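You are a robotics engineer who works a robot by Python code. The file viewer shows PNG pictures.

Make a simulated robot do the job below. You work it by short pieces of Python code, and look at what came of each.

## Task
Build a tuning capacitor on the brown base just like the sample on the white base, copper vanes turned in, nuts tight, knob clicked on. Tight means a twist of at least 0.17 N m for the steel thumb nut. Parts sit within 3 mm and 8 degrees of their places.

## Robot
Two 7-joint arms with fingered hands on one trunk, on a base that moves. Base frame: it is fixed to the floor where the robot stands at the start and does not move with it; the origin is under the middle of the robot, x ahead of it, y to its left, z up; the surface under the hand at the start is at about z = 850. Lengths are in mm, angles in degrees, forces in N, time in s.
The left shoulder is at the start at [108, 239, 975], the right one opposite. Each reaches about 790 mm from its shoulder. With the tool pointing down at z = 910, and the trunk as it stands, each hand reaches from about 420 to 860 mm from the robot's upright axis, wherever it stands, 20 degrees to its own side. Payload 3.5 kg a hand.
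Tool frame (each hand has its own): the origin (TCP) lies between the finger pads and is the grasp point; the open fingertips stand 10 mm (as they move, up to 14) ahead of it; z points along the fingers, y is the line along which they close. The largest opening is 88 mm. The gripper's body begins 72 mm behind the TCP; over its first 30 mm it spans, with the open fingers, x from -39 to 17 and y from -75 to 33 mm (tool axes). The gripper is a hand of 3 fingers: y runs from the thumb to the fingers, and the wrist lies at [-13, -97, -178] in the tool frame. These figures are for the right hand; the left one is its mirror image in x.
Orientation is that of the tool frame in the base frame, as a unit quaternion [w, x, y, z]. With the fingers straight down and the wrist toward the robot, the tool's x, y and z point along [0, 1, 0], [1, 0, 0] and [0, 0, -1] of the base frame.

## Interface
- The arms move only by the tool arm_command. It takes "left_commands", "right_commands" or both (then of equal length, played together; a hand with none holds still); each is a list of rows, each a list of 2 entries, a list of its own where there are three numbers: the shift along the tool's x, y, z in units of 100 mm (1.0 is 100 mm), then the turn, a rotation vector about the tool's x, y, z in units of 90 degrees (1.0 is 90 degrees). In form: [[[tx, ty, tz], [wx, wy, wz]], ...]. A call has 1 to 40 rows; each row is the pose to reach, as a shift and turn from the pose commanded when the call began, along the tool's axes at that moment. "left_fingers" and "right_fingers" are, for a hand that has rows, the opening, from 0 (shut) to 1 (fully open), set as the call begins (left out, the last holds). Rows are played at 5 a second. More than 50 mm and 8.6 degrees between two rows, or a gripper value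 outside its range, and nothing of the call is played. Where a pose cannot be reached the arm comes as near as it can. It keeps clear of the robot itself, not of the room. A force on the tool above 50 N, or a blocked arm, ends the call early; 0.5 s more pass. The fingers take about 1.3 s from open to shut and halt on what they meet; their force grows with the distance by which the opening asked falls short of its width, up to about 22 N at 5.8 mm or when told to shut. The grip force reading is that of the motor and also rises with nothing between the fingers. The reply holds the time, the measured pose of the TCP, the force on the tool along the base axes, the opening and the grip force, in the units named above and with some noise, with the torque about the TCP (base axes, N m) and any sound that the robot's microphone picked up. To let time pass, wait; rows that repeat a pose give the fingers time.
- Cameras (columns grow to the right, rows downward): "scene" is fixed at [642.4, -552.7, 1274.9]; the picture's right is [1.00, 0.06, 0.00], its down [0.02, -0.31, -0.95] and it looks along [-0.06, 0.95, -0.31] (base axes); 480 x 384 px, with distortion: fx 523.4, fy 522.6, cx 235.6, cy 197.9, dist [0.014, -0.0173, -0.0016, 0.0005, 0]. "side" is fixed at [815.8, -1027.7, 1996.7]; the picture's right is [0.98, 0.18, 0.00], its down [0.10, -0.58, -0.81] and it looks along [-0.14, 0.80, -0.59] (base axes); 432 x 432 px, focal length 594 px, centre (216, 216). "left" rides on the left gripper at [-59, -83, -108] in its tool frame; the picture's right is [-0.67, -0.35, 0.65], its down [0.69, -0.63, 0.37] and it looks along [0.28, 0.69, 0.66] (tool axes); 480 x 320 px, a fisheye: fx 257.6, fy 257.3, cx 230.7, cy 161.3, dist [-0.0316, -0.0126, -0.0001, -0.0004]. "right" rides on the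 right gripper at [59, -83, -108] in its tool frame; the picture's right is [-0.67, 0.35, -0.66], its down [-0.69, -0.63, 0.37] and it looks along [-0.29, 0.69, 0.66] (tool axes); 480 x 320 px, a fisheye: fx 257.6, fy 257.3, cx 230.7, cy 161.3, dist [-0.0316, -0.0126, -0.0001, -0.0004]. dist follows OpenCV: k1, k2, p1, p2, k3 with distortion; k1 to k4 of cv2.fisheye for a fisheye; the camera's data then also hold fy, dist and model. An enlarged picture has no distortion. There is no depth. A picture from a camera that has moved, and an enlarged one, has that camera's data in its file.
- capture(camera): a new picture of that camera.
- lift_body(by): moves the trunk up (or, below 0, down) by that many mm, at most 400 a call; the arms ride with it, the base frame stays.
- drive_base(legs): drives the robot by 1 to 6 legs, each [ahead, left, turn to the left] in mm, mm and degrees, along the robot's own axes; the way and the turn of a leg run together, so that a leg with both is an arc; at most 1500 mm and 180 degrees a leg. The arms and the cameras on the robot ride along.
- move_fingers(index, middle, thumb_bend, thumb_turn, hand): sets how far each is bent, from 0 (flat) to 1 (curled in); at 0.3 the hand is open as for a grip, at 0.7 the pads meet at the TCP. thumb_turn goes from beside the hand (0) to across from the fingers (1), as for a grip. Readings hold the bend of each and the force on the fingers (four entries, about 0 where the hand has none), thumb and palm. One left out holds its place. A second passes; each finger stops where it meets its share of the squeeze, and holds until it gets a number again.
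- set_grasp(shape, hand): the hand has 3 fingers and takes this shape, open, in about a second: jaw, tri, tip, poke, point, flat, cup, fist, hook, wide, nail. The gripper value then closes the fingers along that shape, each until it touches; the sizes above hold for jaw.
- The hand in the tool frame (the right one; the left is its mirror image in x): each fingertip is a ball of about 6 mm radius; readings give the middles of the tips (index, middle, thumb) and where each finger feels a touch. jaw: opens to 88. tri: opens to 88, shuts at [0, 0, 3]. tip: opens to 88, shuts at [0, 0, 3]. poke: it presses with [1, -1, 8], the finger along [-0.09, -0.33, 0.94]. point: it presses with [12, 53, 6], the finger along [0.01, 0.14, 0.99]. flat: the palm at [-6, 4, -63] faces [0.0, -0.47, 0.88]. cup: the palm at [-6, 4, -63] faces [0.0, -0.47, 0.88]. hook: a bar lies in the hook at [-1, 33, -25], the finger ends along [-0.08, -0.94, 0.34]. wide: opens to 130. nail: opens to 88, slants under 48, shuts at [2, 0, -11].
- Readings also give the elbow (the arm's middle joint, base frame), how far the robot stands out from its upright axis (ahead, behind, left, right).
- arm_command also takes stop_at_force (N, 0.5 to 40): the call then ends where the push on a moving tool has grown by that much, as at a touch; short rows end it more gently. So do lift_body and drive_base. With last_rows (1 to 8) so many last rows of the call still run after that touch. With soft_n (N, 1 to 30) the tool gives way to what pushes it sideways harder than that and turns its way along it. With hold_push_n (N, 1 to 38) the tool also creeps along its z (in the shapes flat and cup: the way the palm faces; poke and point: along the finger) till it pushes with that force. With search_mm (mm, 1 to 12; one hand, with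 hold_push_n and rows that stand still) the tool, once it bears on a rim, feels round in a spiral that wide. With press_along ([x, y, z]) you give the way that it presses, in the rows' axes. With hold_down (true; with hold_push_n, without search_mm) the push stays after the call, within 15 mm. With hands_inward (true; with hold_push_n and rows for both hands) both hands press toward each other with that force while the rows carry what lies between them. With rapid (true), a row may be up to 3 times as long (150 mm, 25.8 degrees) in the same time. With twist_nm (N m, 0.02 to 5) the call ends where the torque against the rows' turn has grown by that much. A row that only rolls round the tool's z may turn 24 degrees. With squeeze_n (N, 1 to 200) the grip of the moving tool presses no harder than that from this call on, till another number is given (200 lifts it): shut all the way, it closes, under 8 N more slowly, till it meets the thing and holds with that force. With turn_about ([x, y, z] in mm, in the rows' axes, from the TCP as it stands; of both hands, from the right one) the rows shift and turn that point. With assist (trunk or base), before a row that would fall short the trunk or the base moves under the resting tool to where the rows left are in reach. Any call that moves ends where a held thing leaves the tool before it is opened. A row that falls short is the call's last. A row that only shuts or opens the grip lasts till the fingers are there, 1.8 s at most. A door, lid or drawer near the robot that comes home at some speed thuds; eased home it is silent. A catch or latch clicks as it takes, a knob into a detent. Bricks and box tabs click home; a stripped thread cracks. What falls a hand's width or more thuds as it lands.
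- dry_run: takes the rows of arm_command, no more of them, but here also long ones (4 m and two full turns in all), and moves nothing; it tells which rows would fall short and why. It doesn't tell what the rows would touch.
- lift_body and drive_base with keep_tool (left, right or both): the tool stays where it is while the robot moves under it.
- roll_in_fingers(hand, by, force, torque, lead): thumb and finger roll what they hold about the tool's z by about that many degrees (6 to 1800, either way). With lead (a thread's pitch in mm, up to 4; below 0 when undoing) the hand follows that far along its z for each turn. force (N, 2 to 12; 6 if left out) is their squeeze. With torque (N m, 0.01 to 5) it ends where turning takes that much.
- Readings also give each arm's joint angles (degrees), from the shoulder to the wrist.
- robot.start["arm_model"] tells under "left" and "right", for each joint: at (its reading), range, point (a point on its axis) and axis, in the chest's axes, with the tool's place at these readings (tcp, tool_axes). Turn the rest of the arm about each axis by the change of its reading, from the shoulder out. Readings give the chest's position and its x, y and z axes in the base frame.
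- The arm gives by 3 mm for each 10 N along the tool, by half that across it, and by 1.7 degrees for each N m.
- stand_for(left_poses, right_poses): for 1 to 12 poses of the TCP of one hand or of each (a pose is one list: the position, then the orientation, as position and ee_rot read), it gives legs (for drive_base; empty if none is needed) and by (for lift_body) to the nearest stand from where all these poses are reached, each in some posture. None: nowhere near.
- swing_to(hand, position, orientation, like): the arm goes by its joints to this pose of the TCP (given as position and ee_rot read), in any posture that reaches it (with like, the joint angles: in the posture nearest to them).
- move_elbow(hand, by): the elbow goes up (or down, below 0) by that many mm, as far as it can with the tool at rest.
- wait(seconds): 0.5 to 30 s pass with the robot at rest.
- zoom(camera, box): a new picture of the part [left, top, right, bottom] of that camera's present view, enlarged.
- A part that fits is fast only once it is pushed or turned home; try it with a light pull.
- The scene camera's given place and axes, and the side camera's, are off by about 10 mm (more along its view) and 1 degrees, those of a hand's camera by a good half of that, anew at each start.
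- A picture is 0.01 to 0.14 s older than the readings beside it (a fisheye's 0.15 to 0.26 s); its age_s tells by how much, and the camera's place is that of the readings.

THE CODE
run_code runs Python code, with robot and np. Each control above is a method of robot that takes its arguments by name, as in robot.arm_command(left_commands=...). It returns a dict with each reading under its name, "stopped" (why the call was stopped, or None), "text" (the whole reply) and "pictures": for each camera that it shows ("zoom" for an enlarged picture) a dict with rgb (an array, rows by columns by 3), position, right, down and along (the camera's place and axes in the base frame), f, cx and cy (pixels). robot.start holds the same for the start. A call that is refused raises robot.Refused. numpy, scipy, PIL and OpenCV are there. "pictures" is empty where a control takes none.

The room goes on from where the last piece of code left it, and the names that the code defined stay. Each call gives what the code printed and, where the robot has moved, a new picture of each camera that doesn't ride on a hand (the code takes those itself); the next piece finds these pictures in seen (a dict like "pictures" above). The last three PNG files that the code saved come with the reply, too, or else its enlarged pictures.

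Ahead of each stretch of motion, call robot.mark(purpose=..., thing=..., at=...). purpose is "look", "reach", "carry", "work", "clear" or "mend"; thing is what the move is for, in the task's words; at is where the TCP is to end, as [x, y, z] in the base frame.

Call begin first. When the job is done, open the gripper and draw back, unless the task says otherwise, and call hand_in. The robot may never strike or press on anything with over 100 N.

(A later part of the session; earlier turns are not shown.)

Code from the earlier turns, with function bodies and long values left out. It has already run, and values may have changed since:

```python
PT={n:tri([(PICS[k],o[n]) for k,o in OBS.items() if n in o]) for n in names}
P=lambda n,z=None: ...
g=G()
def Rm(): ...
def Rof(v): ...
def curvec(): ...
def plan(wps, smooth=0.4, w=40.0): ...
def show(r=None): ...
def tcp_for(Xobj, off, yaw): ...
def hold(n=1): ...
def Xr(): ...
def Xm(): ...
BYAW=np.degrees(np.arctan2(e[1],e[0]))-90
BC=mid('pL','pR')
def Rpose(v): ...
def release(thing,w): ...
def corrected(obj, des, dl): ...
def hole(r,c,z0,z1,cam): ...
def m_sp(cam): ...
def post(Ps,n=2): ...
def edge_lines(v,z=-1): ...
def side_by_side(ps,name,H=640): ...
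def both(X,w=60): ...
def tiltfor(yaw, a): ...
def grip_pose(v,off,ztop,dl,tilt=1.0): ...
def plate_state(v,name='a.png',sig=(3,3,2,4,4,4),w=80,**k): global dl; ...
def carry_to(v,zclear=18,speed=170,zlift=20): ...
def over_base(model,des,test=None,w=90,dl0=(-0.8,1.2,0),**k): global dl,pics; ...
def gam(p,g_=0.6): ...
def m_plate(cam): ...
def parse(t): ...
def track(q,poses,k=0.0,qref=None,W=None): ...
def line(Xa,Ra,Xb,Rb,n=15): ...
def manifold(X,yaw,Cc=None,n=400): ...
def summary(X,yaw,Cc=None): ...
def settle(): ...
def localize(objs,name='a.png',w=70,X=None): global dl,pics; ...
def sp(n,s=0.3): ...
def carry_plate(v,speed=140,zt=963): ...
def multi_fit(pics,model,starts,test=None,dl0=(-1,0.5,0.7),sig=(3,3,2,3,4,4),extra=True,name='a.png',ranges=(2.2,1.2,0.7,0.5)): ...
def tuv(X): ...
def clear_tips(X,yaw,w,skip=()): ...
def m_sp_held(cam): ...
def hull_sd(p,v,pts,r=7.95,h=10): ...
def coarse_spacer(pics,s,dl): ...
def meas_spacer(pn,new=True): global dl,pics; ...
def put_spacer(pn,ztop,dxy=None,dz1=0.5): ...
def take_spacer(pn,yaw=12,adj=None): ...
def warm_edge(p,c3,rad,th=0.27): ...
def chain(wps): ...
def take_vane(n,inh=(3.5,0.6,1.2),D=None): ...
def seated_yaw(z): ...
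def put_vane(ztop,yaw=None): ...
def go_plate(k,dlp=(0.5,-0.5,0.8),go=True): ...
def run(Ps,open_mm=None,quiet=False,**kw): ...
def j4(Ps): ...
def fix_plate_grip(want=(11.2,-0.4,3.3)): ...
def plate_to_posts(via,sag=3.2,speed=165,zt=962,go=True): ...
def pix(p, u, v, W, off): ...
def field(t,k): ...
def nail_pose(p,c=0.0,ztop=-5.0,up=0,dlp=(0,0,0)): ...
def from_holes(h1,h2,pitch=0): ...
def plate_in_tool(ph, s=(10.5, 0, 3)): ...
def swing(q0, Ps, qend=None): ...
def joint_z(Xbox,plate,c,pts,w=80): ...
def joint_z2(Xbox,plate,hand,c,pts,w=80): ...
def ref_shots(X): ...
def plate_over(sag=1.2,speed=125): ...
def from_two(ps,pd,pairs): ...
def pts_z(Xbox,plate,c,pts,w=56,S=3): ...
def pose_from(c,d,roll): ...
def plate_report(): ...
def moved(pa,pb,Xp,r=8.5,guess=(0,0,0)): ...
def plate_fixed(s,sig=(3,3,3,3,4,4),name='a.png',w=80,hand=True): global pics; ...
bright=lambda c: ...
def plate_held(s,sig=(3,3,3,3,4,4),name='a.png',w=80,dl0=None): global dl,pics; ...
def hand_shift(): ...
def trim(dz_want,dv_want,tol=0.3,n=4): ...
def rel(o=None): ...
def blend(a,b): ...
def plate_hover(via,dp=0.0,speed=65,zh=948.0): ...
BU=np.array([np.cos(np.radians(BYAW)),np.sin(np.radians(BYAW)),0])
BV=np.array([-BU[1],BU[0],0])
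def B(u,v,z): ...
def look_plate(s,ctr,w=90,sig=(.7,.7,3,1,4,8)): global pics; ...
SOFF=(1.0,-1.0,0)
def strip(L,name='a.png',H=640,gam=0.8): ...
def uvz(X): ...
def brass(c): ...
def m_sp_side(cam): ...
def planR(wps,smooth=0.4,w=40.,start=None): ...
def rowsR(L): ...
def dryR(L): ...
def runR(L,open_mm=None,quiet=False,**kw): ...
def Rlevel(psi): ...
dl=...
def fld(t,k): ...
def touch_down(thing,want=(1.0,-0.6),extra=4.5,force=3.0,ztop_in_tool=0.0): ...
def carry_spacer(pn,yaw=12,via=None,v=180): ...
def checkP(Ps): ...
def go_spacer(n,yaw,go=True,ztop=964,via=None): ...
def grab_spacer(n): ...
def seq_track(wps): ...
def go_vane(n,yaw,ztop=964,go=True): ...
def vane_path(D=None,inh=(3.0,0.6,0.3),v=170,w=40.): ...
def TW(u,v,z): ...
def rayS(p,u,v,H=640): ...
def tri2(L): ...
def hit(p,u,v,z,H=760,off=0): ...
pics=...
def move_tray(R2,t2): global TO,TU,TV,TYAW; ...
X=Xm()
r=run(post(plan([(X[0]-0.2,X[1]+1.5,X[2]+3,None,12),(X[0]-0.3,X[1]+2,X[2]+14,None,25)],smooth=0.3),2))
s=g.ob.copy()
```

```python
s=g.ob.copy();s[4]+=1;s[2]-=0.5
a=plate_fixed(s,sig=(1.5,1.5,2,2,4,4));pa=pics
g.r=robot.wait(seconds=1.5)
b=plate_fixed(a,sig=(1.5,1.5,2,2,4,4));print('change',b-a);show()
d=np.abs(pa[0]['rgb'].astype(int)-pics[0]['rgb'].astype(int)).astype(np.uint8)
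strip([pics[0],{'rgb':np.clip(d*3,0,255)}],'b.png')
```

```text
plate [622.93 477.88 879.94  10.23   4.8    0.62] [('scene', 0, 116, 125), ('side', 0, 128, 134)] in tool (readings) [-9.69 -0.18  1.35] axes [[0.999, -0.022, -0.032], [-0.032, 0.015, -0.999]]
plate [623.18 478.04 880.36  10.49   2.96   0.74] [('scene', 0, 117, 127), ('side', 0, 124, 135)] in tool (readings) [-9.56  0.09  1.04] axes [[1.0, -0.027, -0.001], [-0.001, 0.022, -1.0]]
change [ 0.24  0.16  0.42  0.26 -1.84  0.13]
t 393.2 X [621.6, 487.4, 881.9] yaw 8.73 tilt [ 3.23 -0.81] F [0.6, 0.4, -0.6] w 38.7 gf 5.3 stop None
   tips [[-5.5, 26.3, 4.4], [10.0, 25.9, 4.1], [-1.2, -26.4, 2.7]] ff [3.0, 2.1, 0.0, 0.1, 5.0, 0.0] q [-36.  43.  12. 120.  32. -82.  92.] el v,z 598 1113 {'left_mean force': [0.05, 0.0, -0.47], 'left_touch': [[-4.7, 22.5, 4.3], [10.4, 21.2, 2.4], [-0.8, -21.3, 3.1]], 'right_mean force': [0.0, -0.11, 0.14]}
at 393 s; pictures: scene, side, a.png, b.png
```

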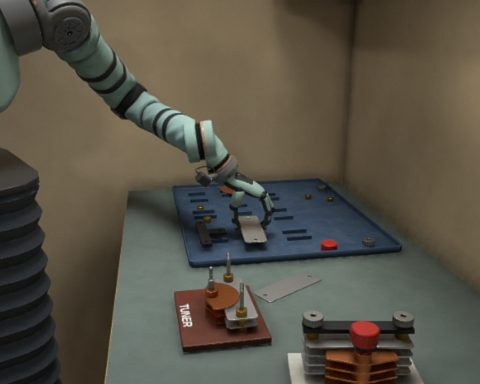

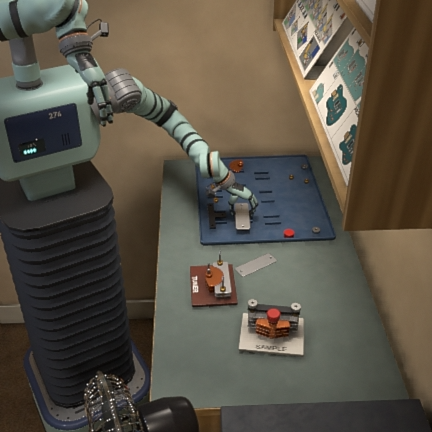

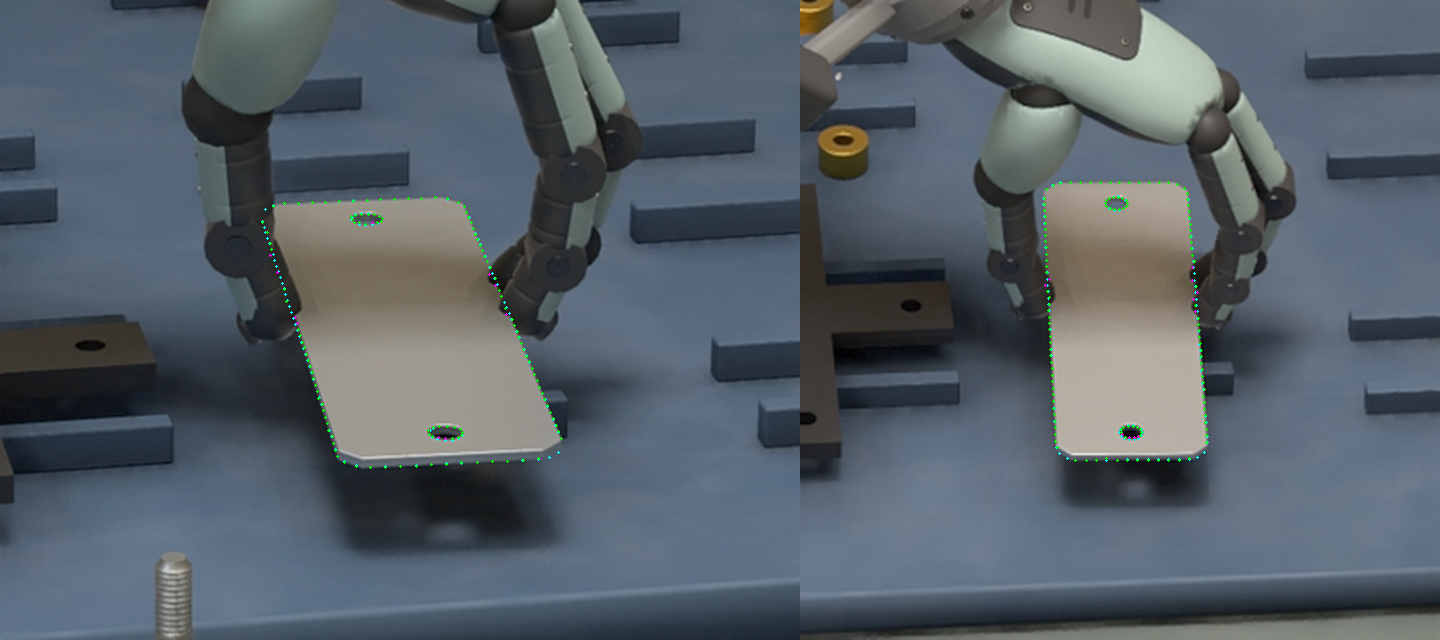

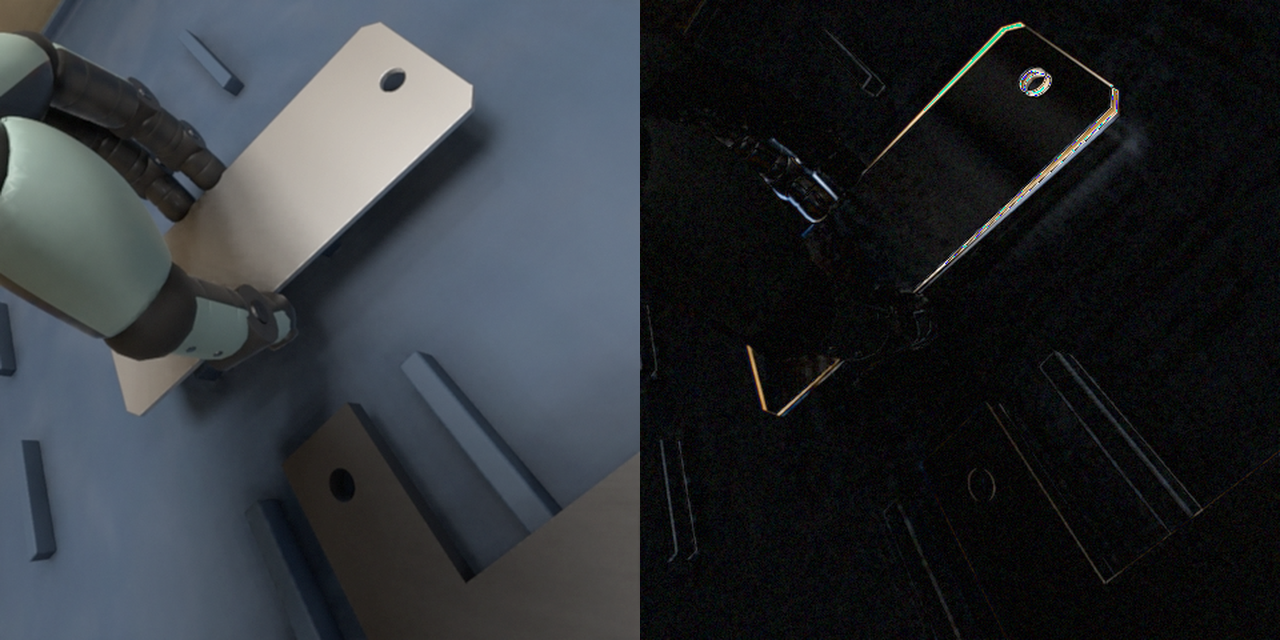

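```python
g.ob=b.copy();g.des=np.array([BC[0],BC[1],947.5,BYAW,0,0])
d2=g.des.copy();d2[4:6]=0.5*BV[:2]
v=corrected(g.ob,d2,np.array([0.3,-1.8,-2.4]));v[:3]+=[1.3,-0.7,0];c=curvec();print(v)
mix=lambda f:c+(v-c)*f
Ps=post(plan([(619,415,892,mix(.3)[3],62,mix(.4)[4:6]),(613,335,954,mix(.8)[3],62,v[4:6]),(v[0],v[1]+14,v[2]+4,v[3],62),(*v[:4],35)],smooth=0.7),2)
assert checkP(Ps) and len(Ps)<=40
robot.mark(purpose='carry',thing='stator plate',at=list(v[:3]))
r=run(Ps)
if not r['stopped']:
    g.ob=over_base(m_plate,g.des,dl0=Xr()-g.Xc);print('in tool',(g.ob[:3]-g.Xc-dl[:3])@g.Rc,'des-ob',g.des-g.ob);rel()
```

```text
[606.12 186.06 950.93  12.46   0.11  -0.76]
33 every row is in reach j4 max 127 j6 min -136 j7 max 114 el v max 596 end [  13.   16.   -6.  111.   32. -136.  114.]
t 400.0 X [606.4, 185.6, 947.8] yaw 12.50 tilt [ 0.25 -0.79] F [-0.5, 0.5, 0.1] w 38.8 gf 5.6 stop None
   tips [[-5.5, 26.3, 4.4], [9.0, 25.9, 2.7], [-1.2, -26.4, 2.7]] ff [3.2, 2.3, 0.0, 0.0, 5.4, 0.0] q [  13.   15.   -5.  111.   30. -135.  113.] el v,z 318 1010 {'left_mean force': [0.05, 0.0, -0.48], 'left_touch': [[-5.9, 21.5, 4.2], [9.1, 20.3, 2.9], [-1.0, -22.6, 2.4]], 'right_mean force': [0.39, 0.06, -0.04], "left joints allow a turn about the tool's z of": [340.0, -70.0]}
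   cmd [606.12 186.06 950.93] reading-cmd [ 0.28 -0.46 -3.13]
thing [607.88 176.7  945.6   13.69   0.5    3.  ] sd [0.04 0.16 0.11 0.06 0.08 0.19] 
base [ 0.    0.01 -0.   -0.01  0.    0.  ] hand [-1.05 -0.38 -1.25] [('left', 0, 86, 102), ('left', 1, 67, 97), ('scene', 0, 92, 113), ('scene', 1, 76, 80), ('side', 0, 98, 128), ('side', 1, 86, 90)]
in tool [-9.37  0.75  4.1 ] des-ob [-0.62 -1.04  1.9   0.33 -0.5  -3.  ]
   yaw,pitch,roll in hand [-1.18 -1.26  3.57]
at 400 s; pictures: scene, side, a.png
```

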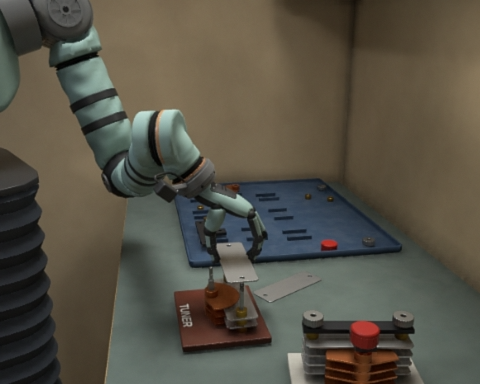

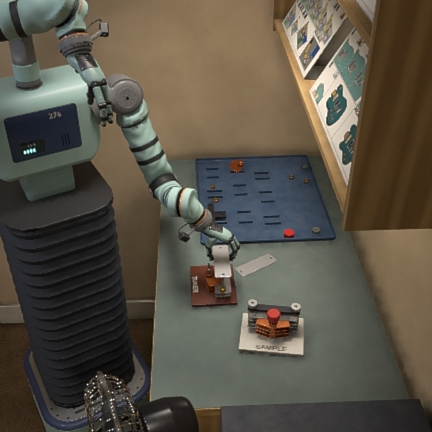

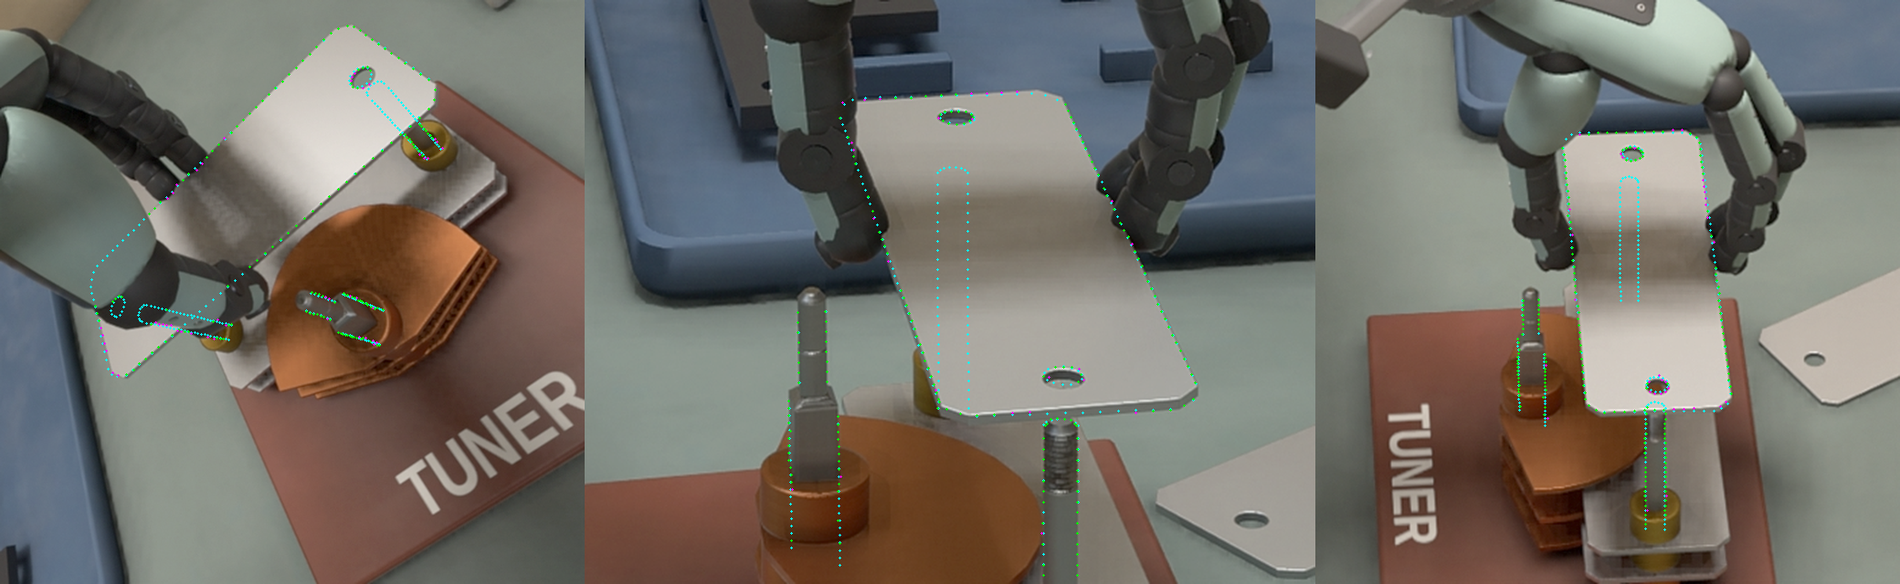

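```python
def plate_step(ztop,roll=1.4,frac=1.0,force=3.0,sp_=10,pitch=0.0):
    d2=np.array([BC[0],BC[1],g.ob[2],BYAW,*(roll*BV[:2]+pitch*BU[:2])]);d2=g.ob+(d2-g.ob)*frac
    v=corrected(g.ob,d2,dl);drop=g.ob[2]-ztop;print('move',(v-curvec()).round(2),'drop',drop)
    first=min(max(0.2,g.ob[2]-939.5),drop)*0.6
    Ps=post(plan([(v[0],v[1],v[2]-first,v[3],sp_ if first>1 else 3,v[4:6]),(v[0],v[1],v[2]-drop,None,sp_)],smooth=0.2,w=8),1)
    X0=Xm();rd0=Xr()-X0
    r=run(Ps,stop_at_force=force)
    if r['stopped']: g.Rc=Rof(Ps[-1]);g.Xc=np.array([v[0],v[1],Xr()[2]-rd0[2]])
    s=np.array([BC[0],BC[1],g.ob[2]+g.Xc[2]-X0[2],BYAW,*(roll*BV[:2])])
    g.ob=over_base(m_plate,s,dl0=dl[:3]);R=Rpose(g.ob)
    print('holes far',(uvz(g.ob[:3]+R[:,1]*53.8)-[0,53.8,0]).round(2),'near',(uvz(g.ob[:3]-R[:,1]*53.8)+[0,53.8,0]).round(2));rel();return r
robot.mark(purpose='carry',thing='stator plate',at=[g.Xc[0],g.Xc[1],g.Xc[2]-13])
r=plate_step(939.8)
```

```text
move [-0.79 -1.   -0.21  0.38 -0.81 -1.65] drop 5.797807845603984
t 401.4 X [605.2, 183.5, 942.7] yaw 12.52 tilt [-0.22 -2.47] F [0.8, 0.1, -1.2] w 39.2 gf 5.2 stop None
   tips [[-3.7, 25.5, 3.1], [9.3, 25.4, 3.3], [-1.2, -26.4, 2.7]] ff [3.2, 2.4, 0.1, 0.0, 5.6, 0.0] q [  12.   17.   -8.  110.   29. -132.  115.] el v,z 329 1013 {'left_touch': [[-5.4, 21.5, 3.4], [9.2, 21.1, 2.7], [-1.4, -22.8, 3.4]], "left joints allow a turn about the tool's z of": [340.0, -70.0]}
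   cmd [605.33 185.06 944.92] reading-cmd [-0.13 -1.56 -2.22]
thing [606.86 175.15 940.37  14.85  -1.02   1.16] sd [0.05 0.16 0.1  0.07 0.08 0.2 ] 
base [ 0.01  0.01  0.02 -0.01 -0.   -0.  ] hand [-0.51 -0.77 -2.17] [('left', 0, 80, 90), ('left', 1, 70, 95), ('scene', 0, 77, 109), ('scene', 1, 73, 77), ('side', 0, 100, 129), ('side', 1, 87, 99)]
holes far [ -1.3   -0.41 939.73] near [  0.28  -0.39 941.02]
   yaw,pitch,roll in hand [-2.02 -0.61  3.53]
at 401 s; pictures: scene, side, a.png
```

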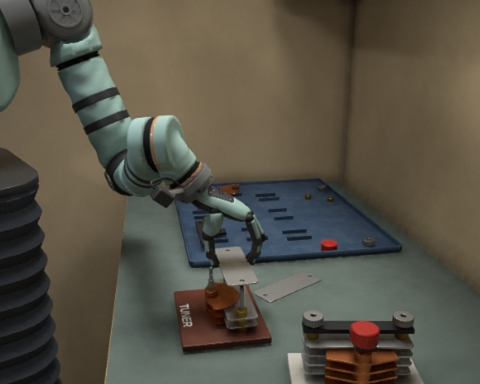

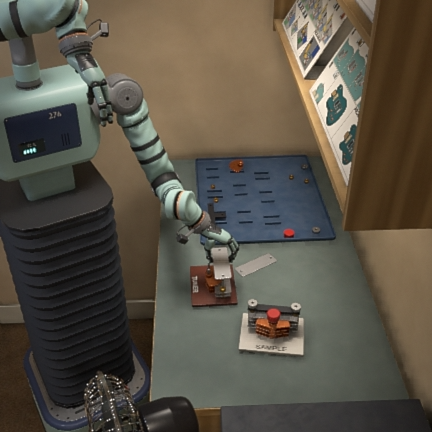

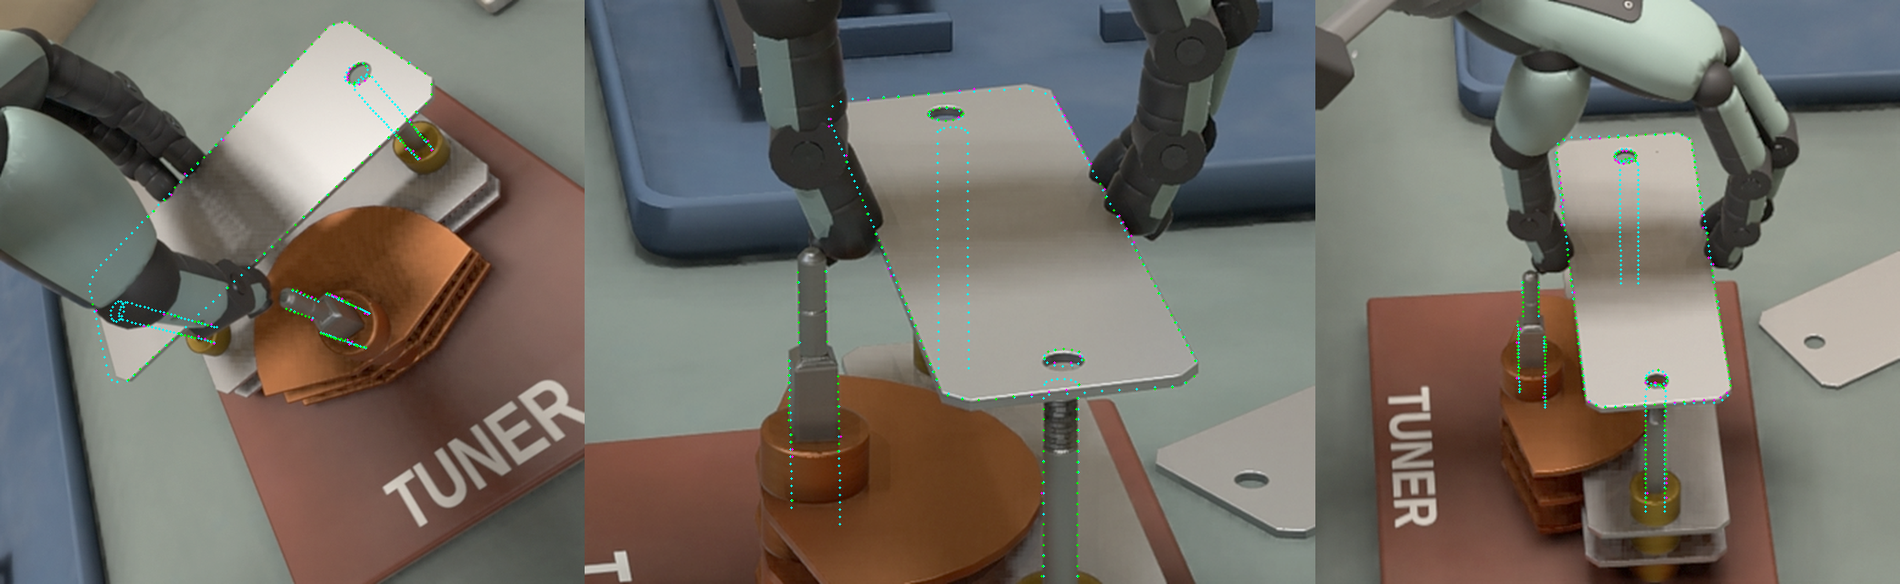

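```python
r=plate_step(933.5,frac=0.9,sp_=7,force=3.0,pitch=-0.5)
```

```text
move [ 0.48  0.48  0.03 -0.76  0.13  0.06] drop 6.874896428426268
t 403.3 X [605.1, 183.4, 934.7] yaw 12.03 tilt [-0.33 -2.24] F [0.1, 0.0, -1.1] w 39.0 gf 4.7 stop None
   tips [[-6.3, 26.4, 4.1], [8.4, 26.0, 4.2], [-0.7, -27.5, 2.8]] ff [3.0, 1.9, 0.1, 0.0, 5.2, 0.0] q [  12.   18.   -8.  110.   28. -130.  115.] el v,z 333 1013 {'left_touch': [[-6.0, 21.9, 3.7], [8.9, 22.0, 3.9], [0.8, -22.4, 3.1]], "left joints allow a turn about the tool's z of": [340.0, -70.0]}
   cmd [605.81 185.54 938.07] reading-cmd [-0.71 -2.14 -3.37]
thing [606.53 176.26 934.62  13.37  -3.69   1.59] sd [0.05 0.17 0.11 0.07 0.09 0.22] 
base [ 0.   -0.   -0.01 -0.01 -0.   -0.  ] hand [-0.59 -0.02 -2.36] [('left', 0, 70, 89), ('left', 1, 68, 96), ('scene', 0, 71, 98), ('scene', 1, 87, 92), ('side', 0, 92, 110), ('side', 1, 100, 108)]
holes far [ -0.01   0.67 931.6 ] near [ -1.11   0.84 937.65]
   yaw,pitch,roll in hand [-1.43  2.12  4.54]
at 403 s; pictures: scene, side, a.png
```

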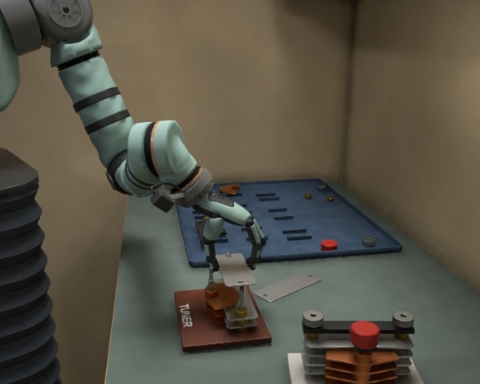

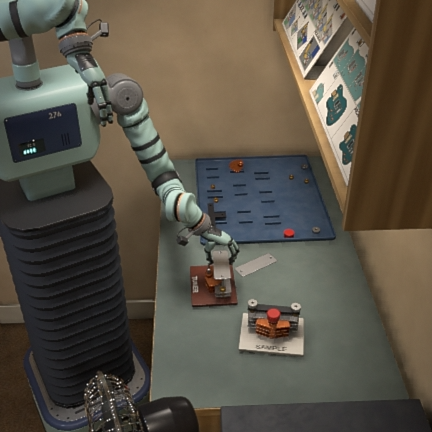

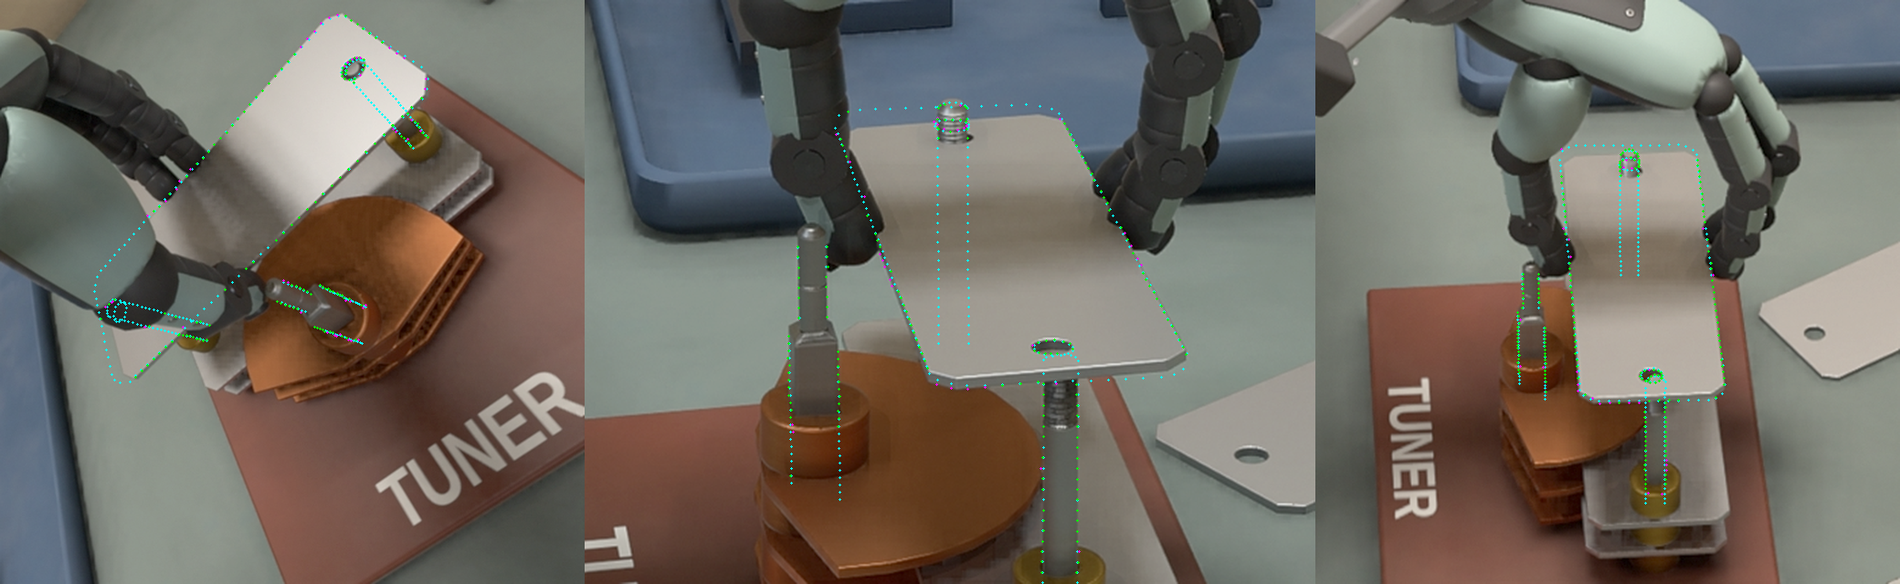

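```python
c=curvec();v=c.copy();v[:3]+=0.6*BU-0.3*BV;v[3]+=0.8
r=run(np.repeat([v],3,0))
def plate_look(s):
    g.ob=over_base(m_plate,s,dl0=dl[:3]);R=Rpose(g.ob)
    print('holes far',(uvz(g.ob[:3]+R[:,1]*53.8)-[0,53.8,0]).round(2),'near',(uvz(g.ob[:3]-R[:,1]*53.8)+[0,53.8,0]).round(2));rel()
plate_look(np.array([BC[0],BC[1],933,BYAW,*(-3*BU[:2]+1.4*BV[:2])]))
```

```text
t 404.0 X [606.7, 183.5, 934.4] yaw 12.61 tilt [-0.32 -2.24] F [-0.5, 0.8, -0.3] w 38.4 gf 5.7 stop None
   tips [[-6.3, 26.4, 4.1], [9.6, 26.0, 3.7], [-1.3, -27.0, 2.9]] ff [2.9, 2.0, 0.0, 0.1, 5.2, 0.0] q [  12.   17.   -8.  109.   28. -130.  115.] el v,z 329 1010 {'left_mean force': [-0.17, 0.39, -0.69], 'left_touch': [[-6.2, 22.0, 3.6], [9.8, 21.2, 4.1], [-1.6, -22.3, 3.0]], 'right_mean force': [0.17, 0.15, -0.03], "left joints allow a turn about the tool's z of": [340.0, -70.0]}
   cmd [606.47 185.39 938.07] reading-cmd [ 0.23 -1.89 -3.67]
thing [607.59 175.58 932.24  13.98  -1.9    1.65] sd [0.05 0.14 0.1  0.06 0.08 0.21] 
base [ 0.01 -0.04 -0.06 -0.03 -0.   -0.  ] hand [-2.17 -0.89 -1.57] [('left', 0, 89, 102), ('left', 1, 78, 94), ('scene', 0, 78, 115), ('scene', 1, 83, 92), ('side', 0, 95, 133), ('side', 1, 92, 110)]
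holes far [  0.32  -0.18 930.89] near [  0.29  -0.15 933.59]
   yaw,pitch,roll in hand [-1.11  0.32  4.2 ]
at 404 s; pictures: scene, side, a.png
```

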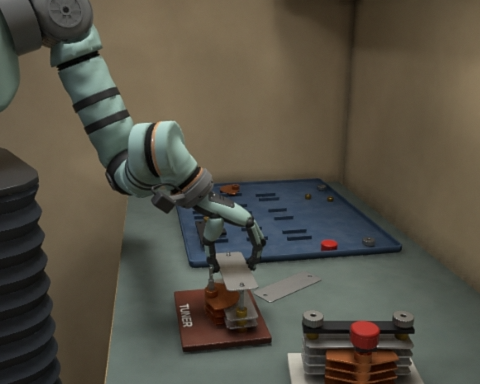

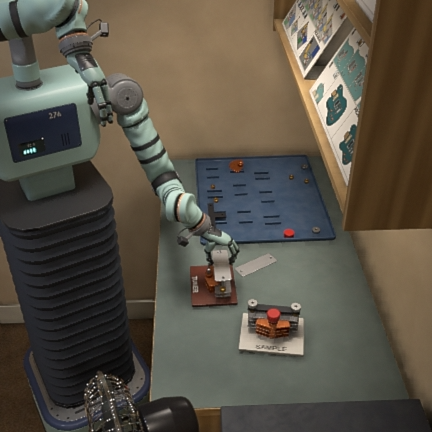

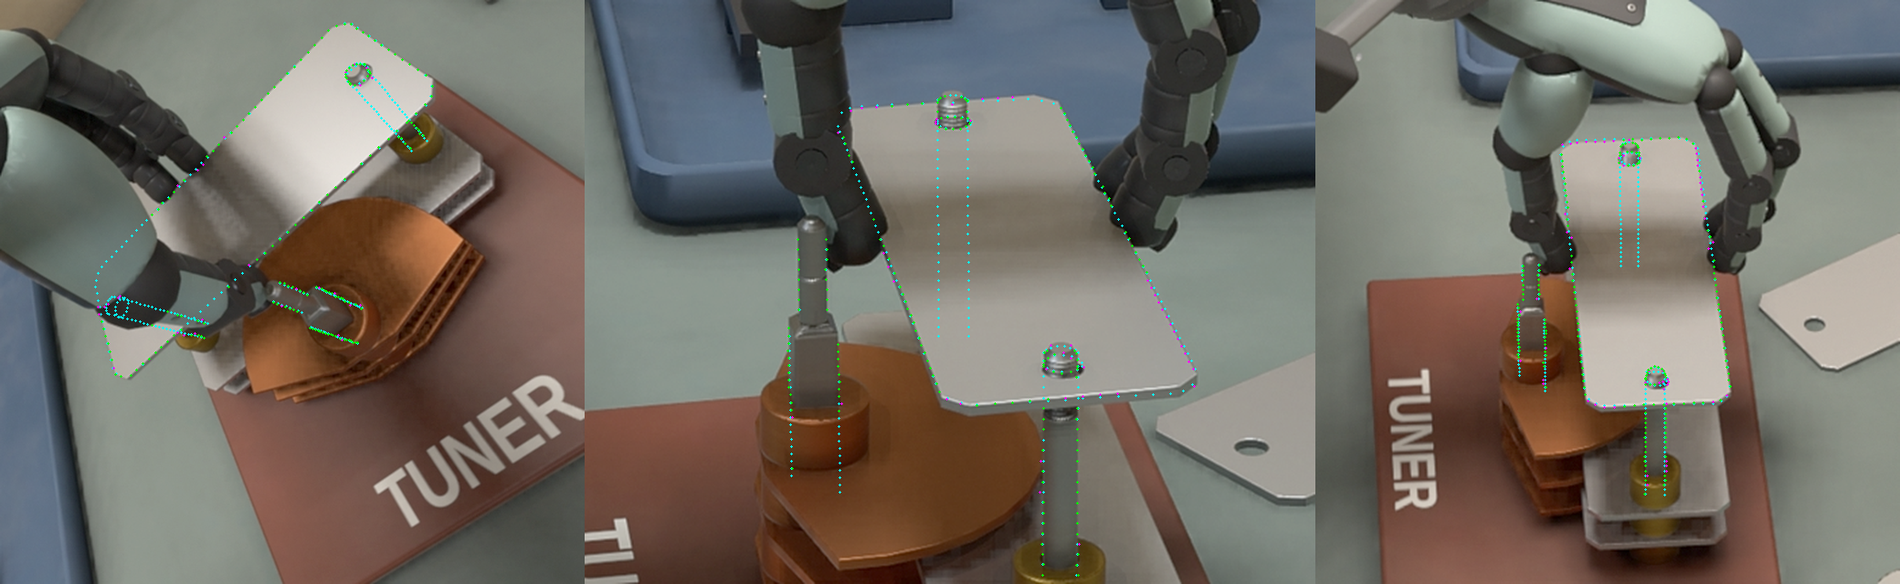

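```python
c=curvec();v=c.copy();v[:3]+=0.3*BV;v[4:6]+=0.8*BU[:2]
Ps=post(plan([(v[0],v[1],v[2]-2,v[3],9,v[4:6]),(v[0],v[1],v[2]-10,None,10)],smooth=0.2),1)
rd0=Xr()-Xm();r=run(Ps,stop_at_force=2.8)
if r['stopped']: g.Rc=Rof(Ps[-1]);g.Xc=np.array([v[0],v[1],Xr()[2]-rd0[2]])
plate_look(np.array([BC[0],BC[1],g.ob[2]+g.Xc[2]-c[2],BYAW,*(-0.5*BU[:2]+1.4*BV[:2])]))
```

```text
t 405.4 X [606.1, 184.0, 933.0] yaw 13.08 tilt [ 0.31 -2.  ] F [-1.8, -1.0, -0.5] w 36.3 gf 4.6 stop stopped in row 4 (left hand): the force on the tool changed by as much as was asked; the commanded pose now lies on the row's line, as far along as the tool got
   tips [[-5.3, 21.0, 1.9], [8.5, 24.7, 3.2], [0.3, -25.2, 1.8]] ff [0.0, 2.2, 0.0, 0.1, 4.2, 0.1] q [  12.   17.   -8.  109.   28. -131.  115.] el v,z 331 1010 {'left_touch': [None, [9.2, 22.5, 10.5], [0.2, -20.2, 3.1]], "left joints allow a turn about the tool's z of": [340.0, -70.0], 'stopped in row 4 (left hand)': "the force on the tool changed by as much as was asked; the commanded pose now lies on the row's line, as far along as the tool got"}
   cmd [606.1 184.  933. ] reading-cmd [-0.3  -1.68  4.93]
thing [608.5  176.4  927.19  13.9   -2.08   9.36] sd [0.05 0.16 0.11 0.07 0.07 0.18] 
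base [ 0.   -0.03 -0.03 -0.   -0.    0.  ] hand [-3.05 -0.96 -2.1 ] [('left', 0, 78, 95), ('left', 1, 48, 90), ('scene', 0, 79, 114), ('scene', 1, 89, 97), ('side', 0, 104, 130), ('side', 1, 99, 113)]
holes far [  1.51   0.41 927.41] near [  1.25   0.41 926.97]
   yaw,pitch,roll in hand [-0.92 -0.55 11.64]
at 405 s; pictures: scene, side, a.png
```

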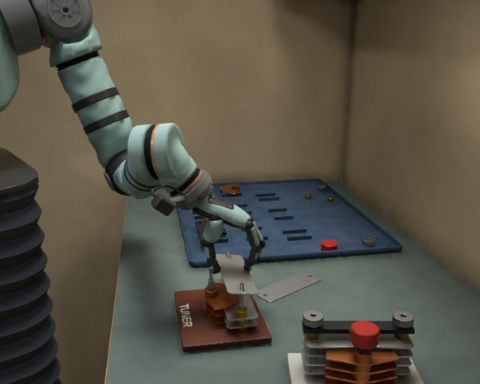

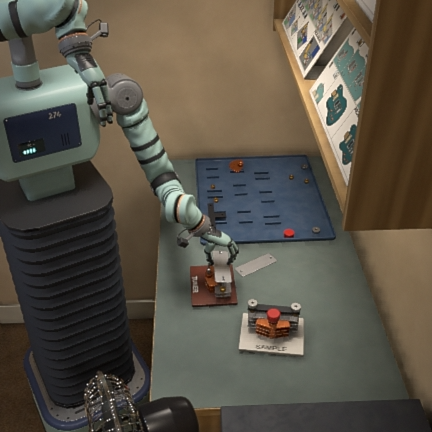

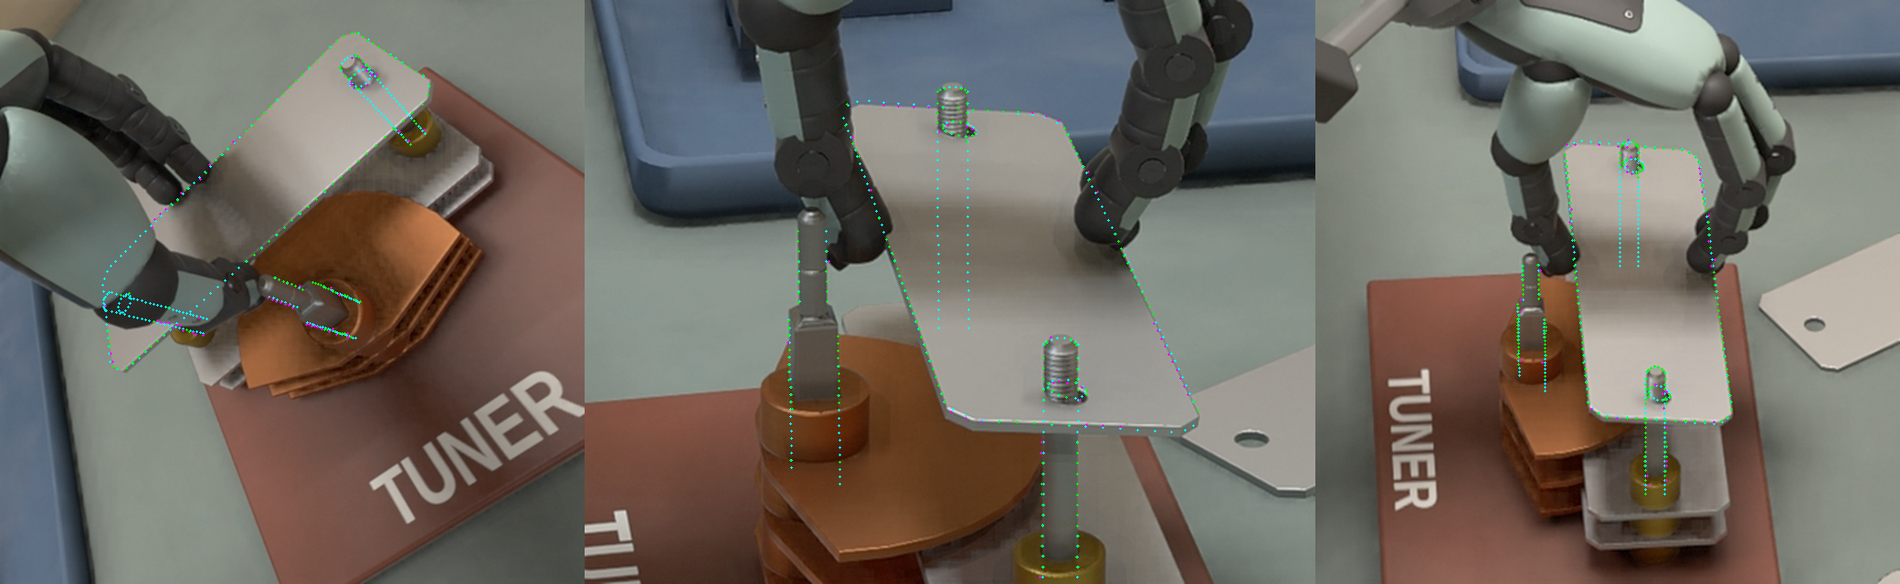

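```python
release('stator plate',50);show()
o=look_plate(np.array([*BC[:2],898.6,BYAW,0,0]),B(0,-10,912))
```

```text
t 406.7 X [606.0, 183.7, 933.1] yaw 13.08 tilt [ 0.31 -2.  ] F [-0.2, 0.3, -0.7] w 49.1 gf 0.1 stop None
   tips [[-5.4, 31.1, 4.3], [8.6, 31.3, 3.1], [0.3, -32.0, 2.4]] ff [0.0, 0.1, 0.1, 0.1, 0.0, 0.0] q [  12.   17.   -8.  109.   28. -131.  115.] el v,z 329 1010 {"left joints allow a turn about the tool's z of": [340.0, -70.0]}
[607.55 175.67 899.    14.06  -0.77  -0.16] [('scene', 0, 111, 128), ('scene', 1, 119, 136), ('side', 0, 122, 134), ('side', 1, 138, 150)] 
holes far [594.48 227.85 898.26] near [620.61 123.49 899.73] pitch,roll [-0.79  0.03]
at 407 s; pictures: scene, side, a.png
```

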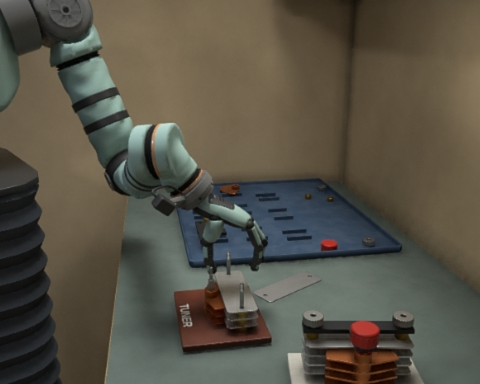

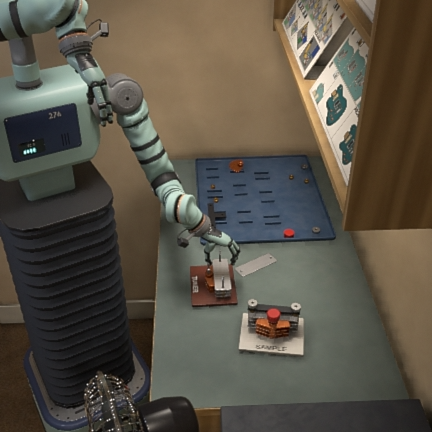

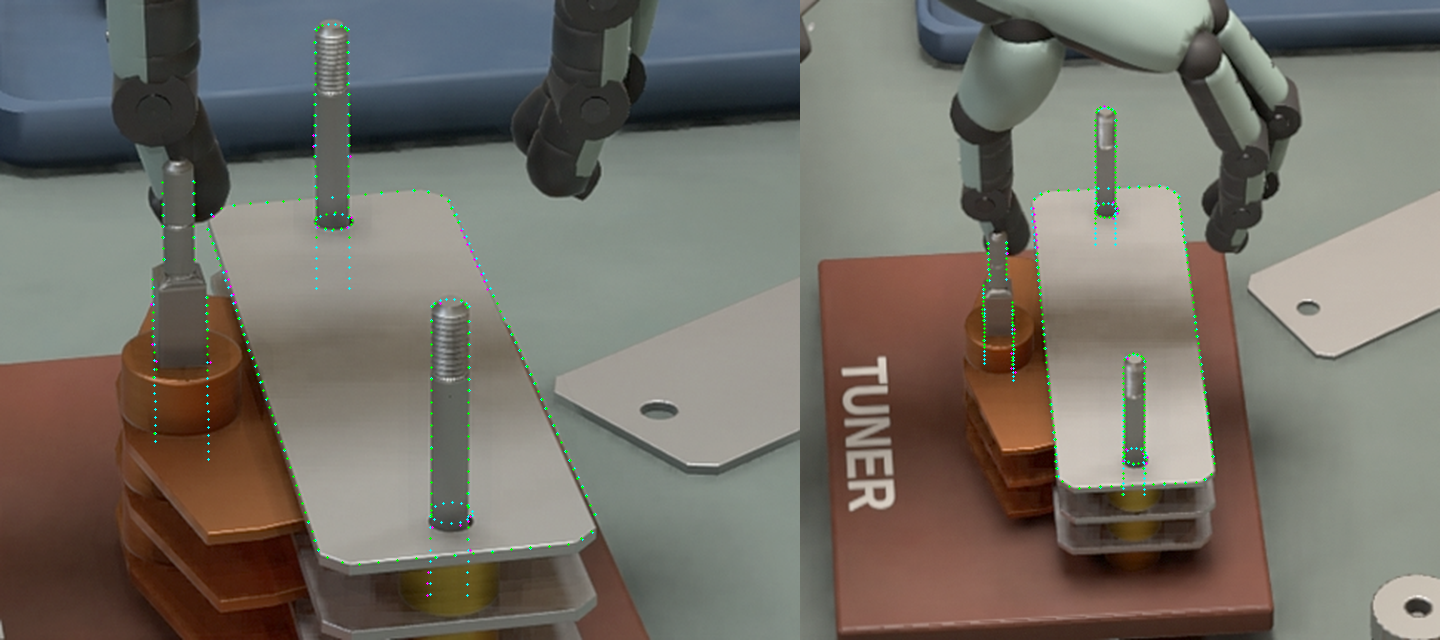

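```python
g.left.discard('P4');g.Xc=Xr()+[0.2,-0.5,-1.0]
for n in ['S3','S4','S9','S10']: print(n,np.round(PT[n],1),[(y,round(float(clear_tips(tcp_for(P(n,866.3),SOFF,y),y,27,skip=(n,))),1)) for y in (-10,2,12,25)])
up=(*Xm()[:2],964,12)
for n,y in [('S3',2),('S4',18),('S9',12),('S10',12),('S10',30),('N2',12),('N2',40),('N1',12),('K',12),('V4',105),('V4',120)]:
    X=PT[n];t=chain([up,(620,420,930,12),(X[0],X[1],900,y),(X[0],X[1],865,y)]);print(n,y,t.split('\n')[0][:230])
```

```text
S3 [520.6 574.8 865.9] [(-10, 4.3), (2, 6.2), (12, 3.4), (25, -1.2)]
S4 [496.  652.9 865.9] [(-10, 1.7), (2, 5.6), (12, 9.2), (25, 10.7)]
S9 [759.3 760.2 865.9] [(-10, 20.5), (2, 20.2), (12, 21.2), (25, 23.9)]
S10 [813.6 743.2 865.9] [(-10, 23.4), (2, 25.1), (12, 27.3), (25, 30.9)]
S3 2 every row is in reach
S4 18 every row is in reach
S9 12 every row is in reach
S10 12 every row is in reach
S10 30 every row is in reach
N2 12 left hand would fall short: row 3, 4 (row 3: the arm is stretched; short by 25.0 mm and 0.0 degrees; the last pose is in reach with the trunk moved by -150.0 mm; with assist the robot looks for a place from which the rows are in r
N2 40 left hand would fall short: row 3, 4 (row 3: the arm is stretched; short by 7.0 mm and 0.0 degrees; the last pose is in reach with the trunk moved by -100.0 mm; with assist the robot looks for a place from which the rows are in re
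N1 12 every row is in reach
K 12 every row is in reach
V4 105 every row is in reach
V4 120 every row is in reach
at 407 s; pictures: scene, side
```

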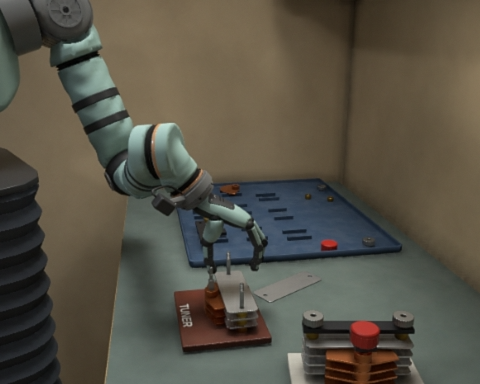

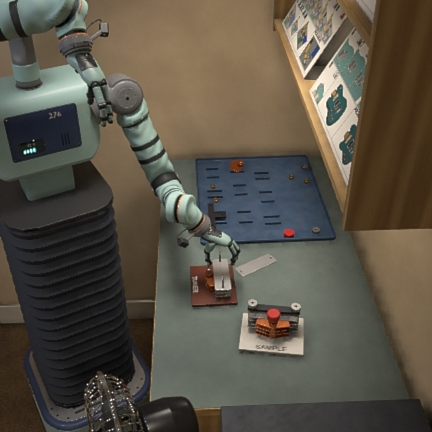

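```python
go_spacer('S3',2,via=(585,430,925),ztop=960)
```

```text
16 every row is in reach j4 max 133 j6 min -136 j7 max 115 el v max 669 end [-62.  36.  15. 124.  20. -49.  78.]
t 410.0 X [523.0, 576.1, 870.6] yaw 1.94 tilt [ 0.33 -0.16] F [0.2, 0.4, -0.1] w 26.5 gf 0.1 stop None
   tips [[-5.0, 19.3, 3.6], [9.3, 20.4, 4.0], [-0.2, -20.6, 2.6]] ff [0.0, 0.0, 0.1, 0.0, 0.0, 0.0] q [-62.  35.  17. 124.  21. -49.  76.] el v,z 666 1184 {"left joints allow a turn about the tool's z of": [20.0, -210.0]}
   cmd [521.02 573.29 869.  ] reading-cmd [1.98 2.81 1.6 ]
hand [-0.14  1.78  0.99  0.    0.    0.  ] sd [1.06 0.66 1.54] reading [1.98 2.81 1.6 ] 
thing [521.11 575.14 865.92  -0.     0.     0.  ] [('left', 0, 18, 20), ('scene', 0, 19, 33), ('side', 0, 29, 35)]
in tool [0.06 0.23 4.07] by reading [-0.89 -1.92  4.68]
at 410 s; pictures: scene, side, a.png
```

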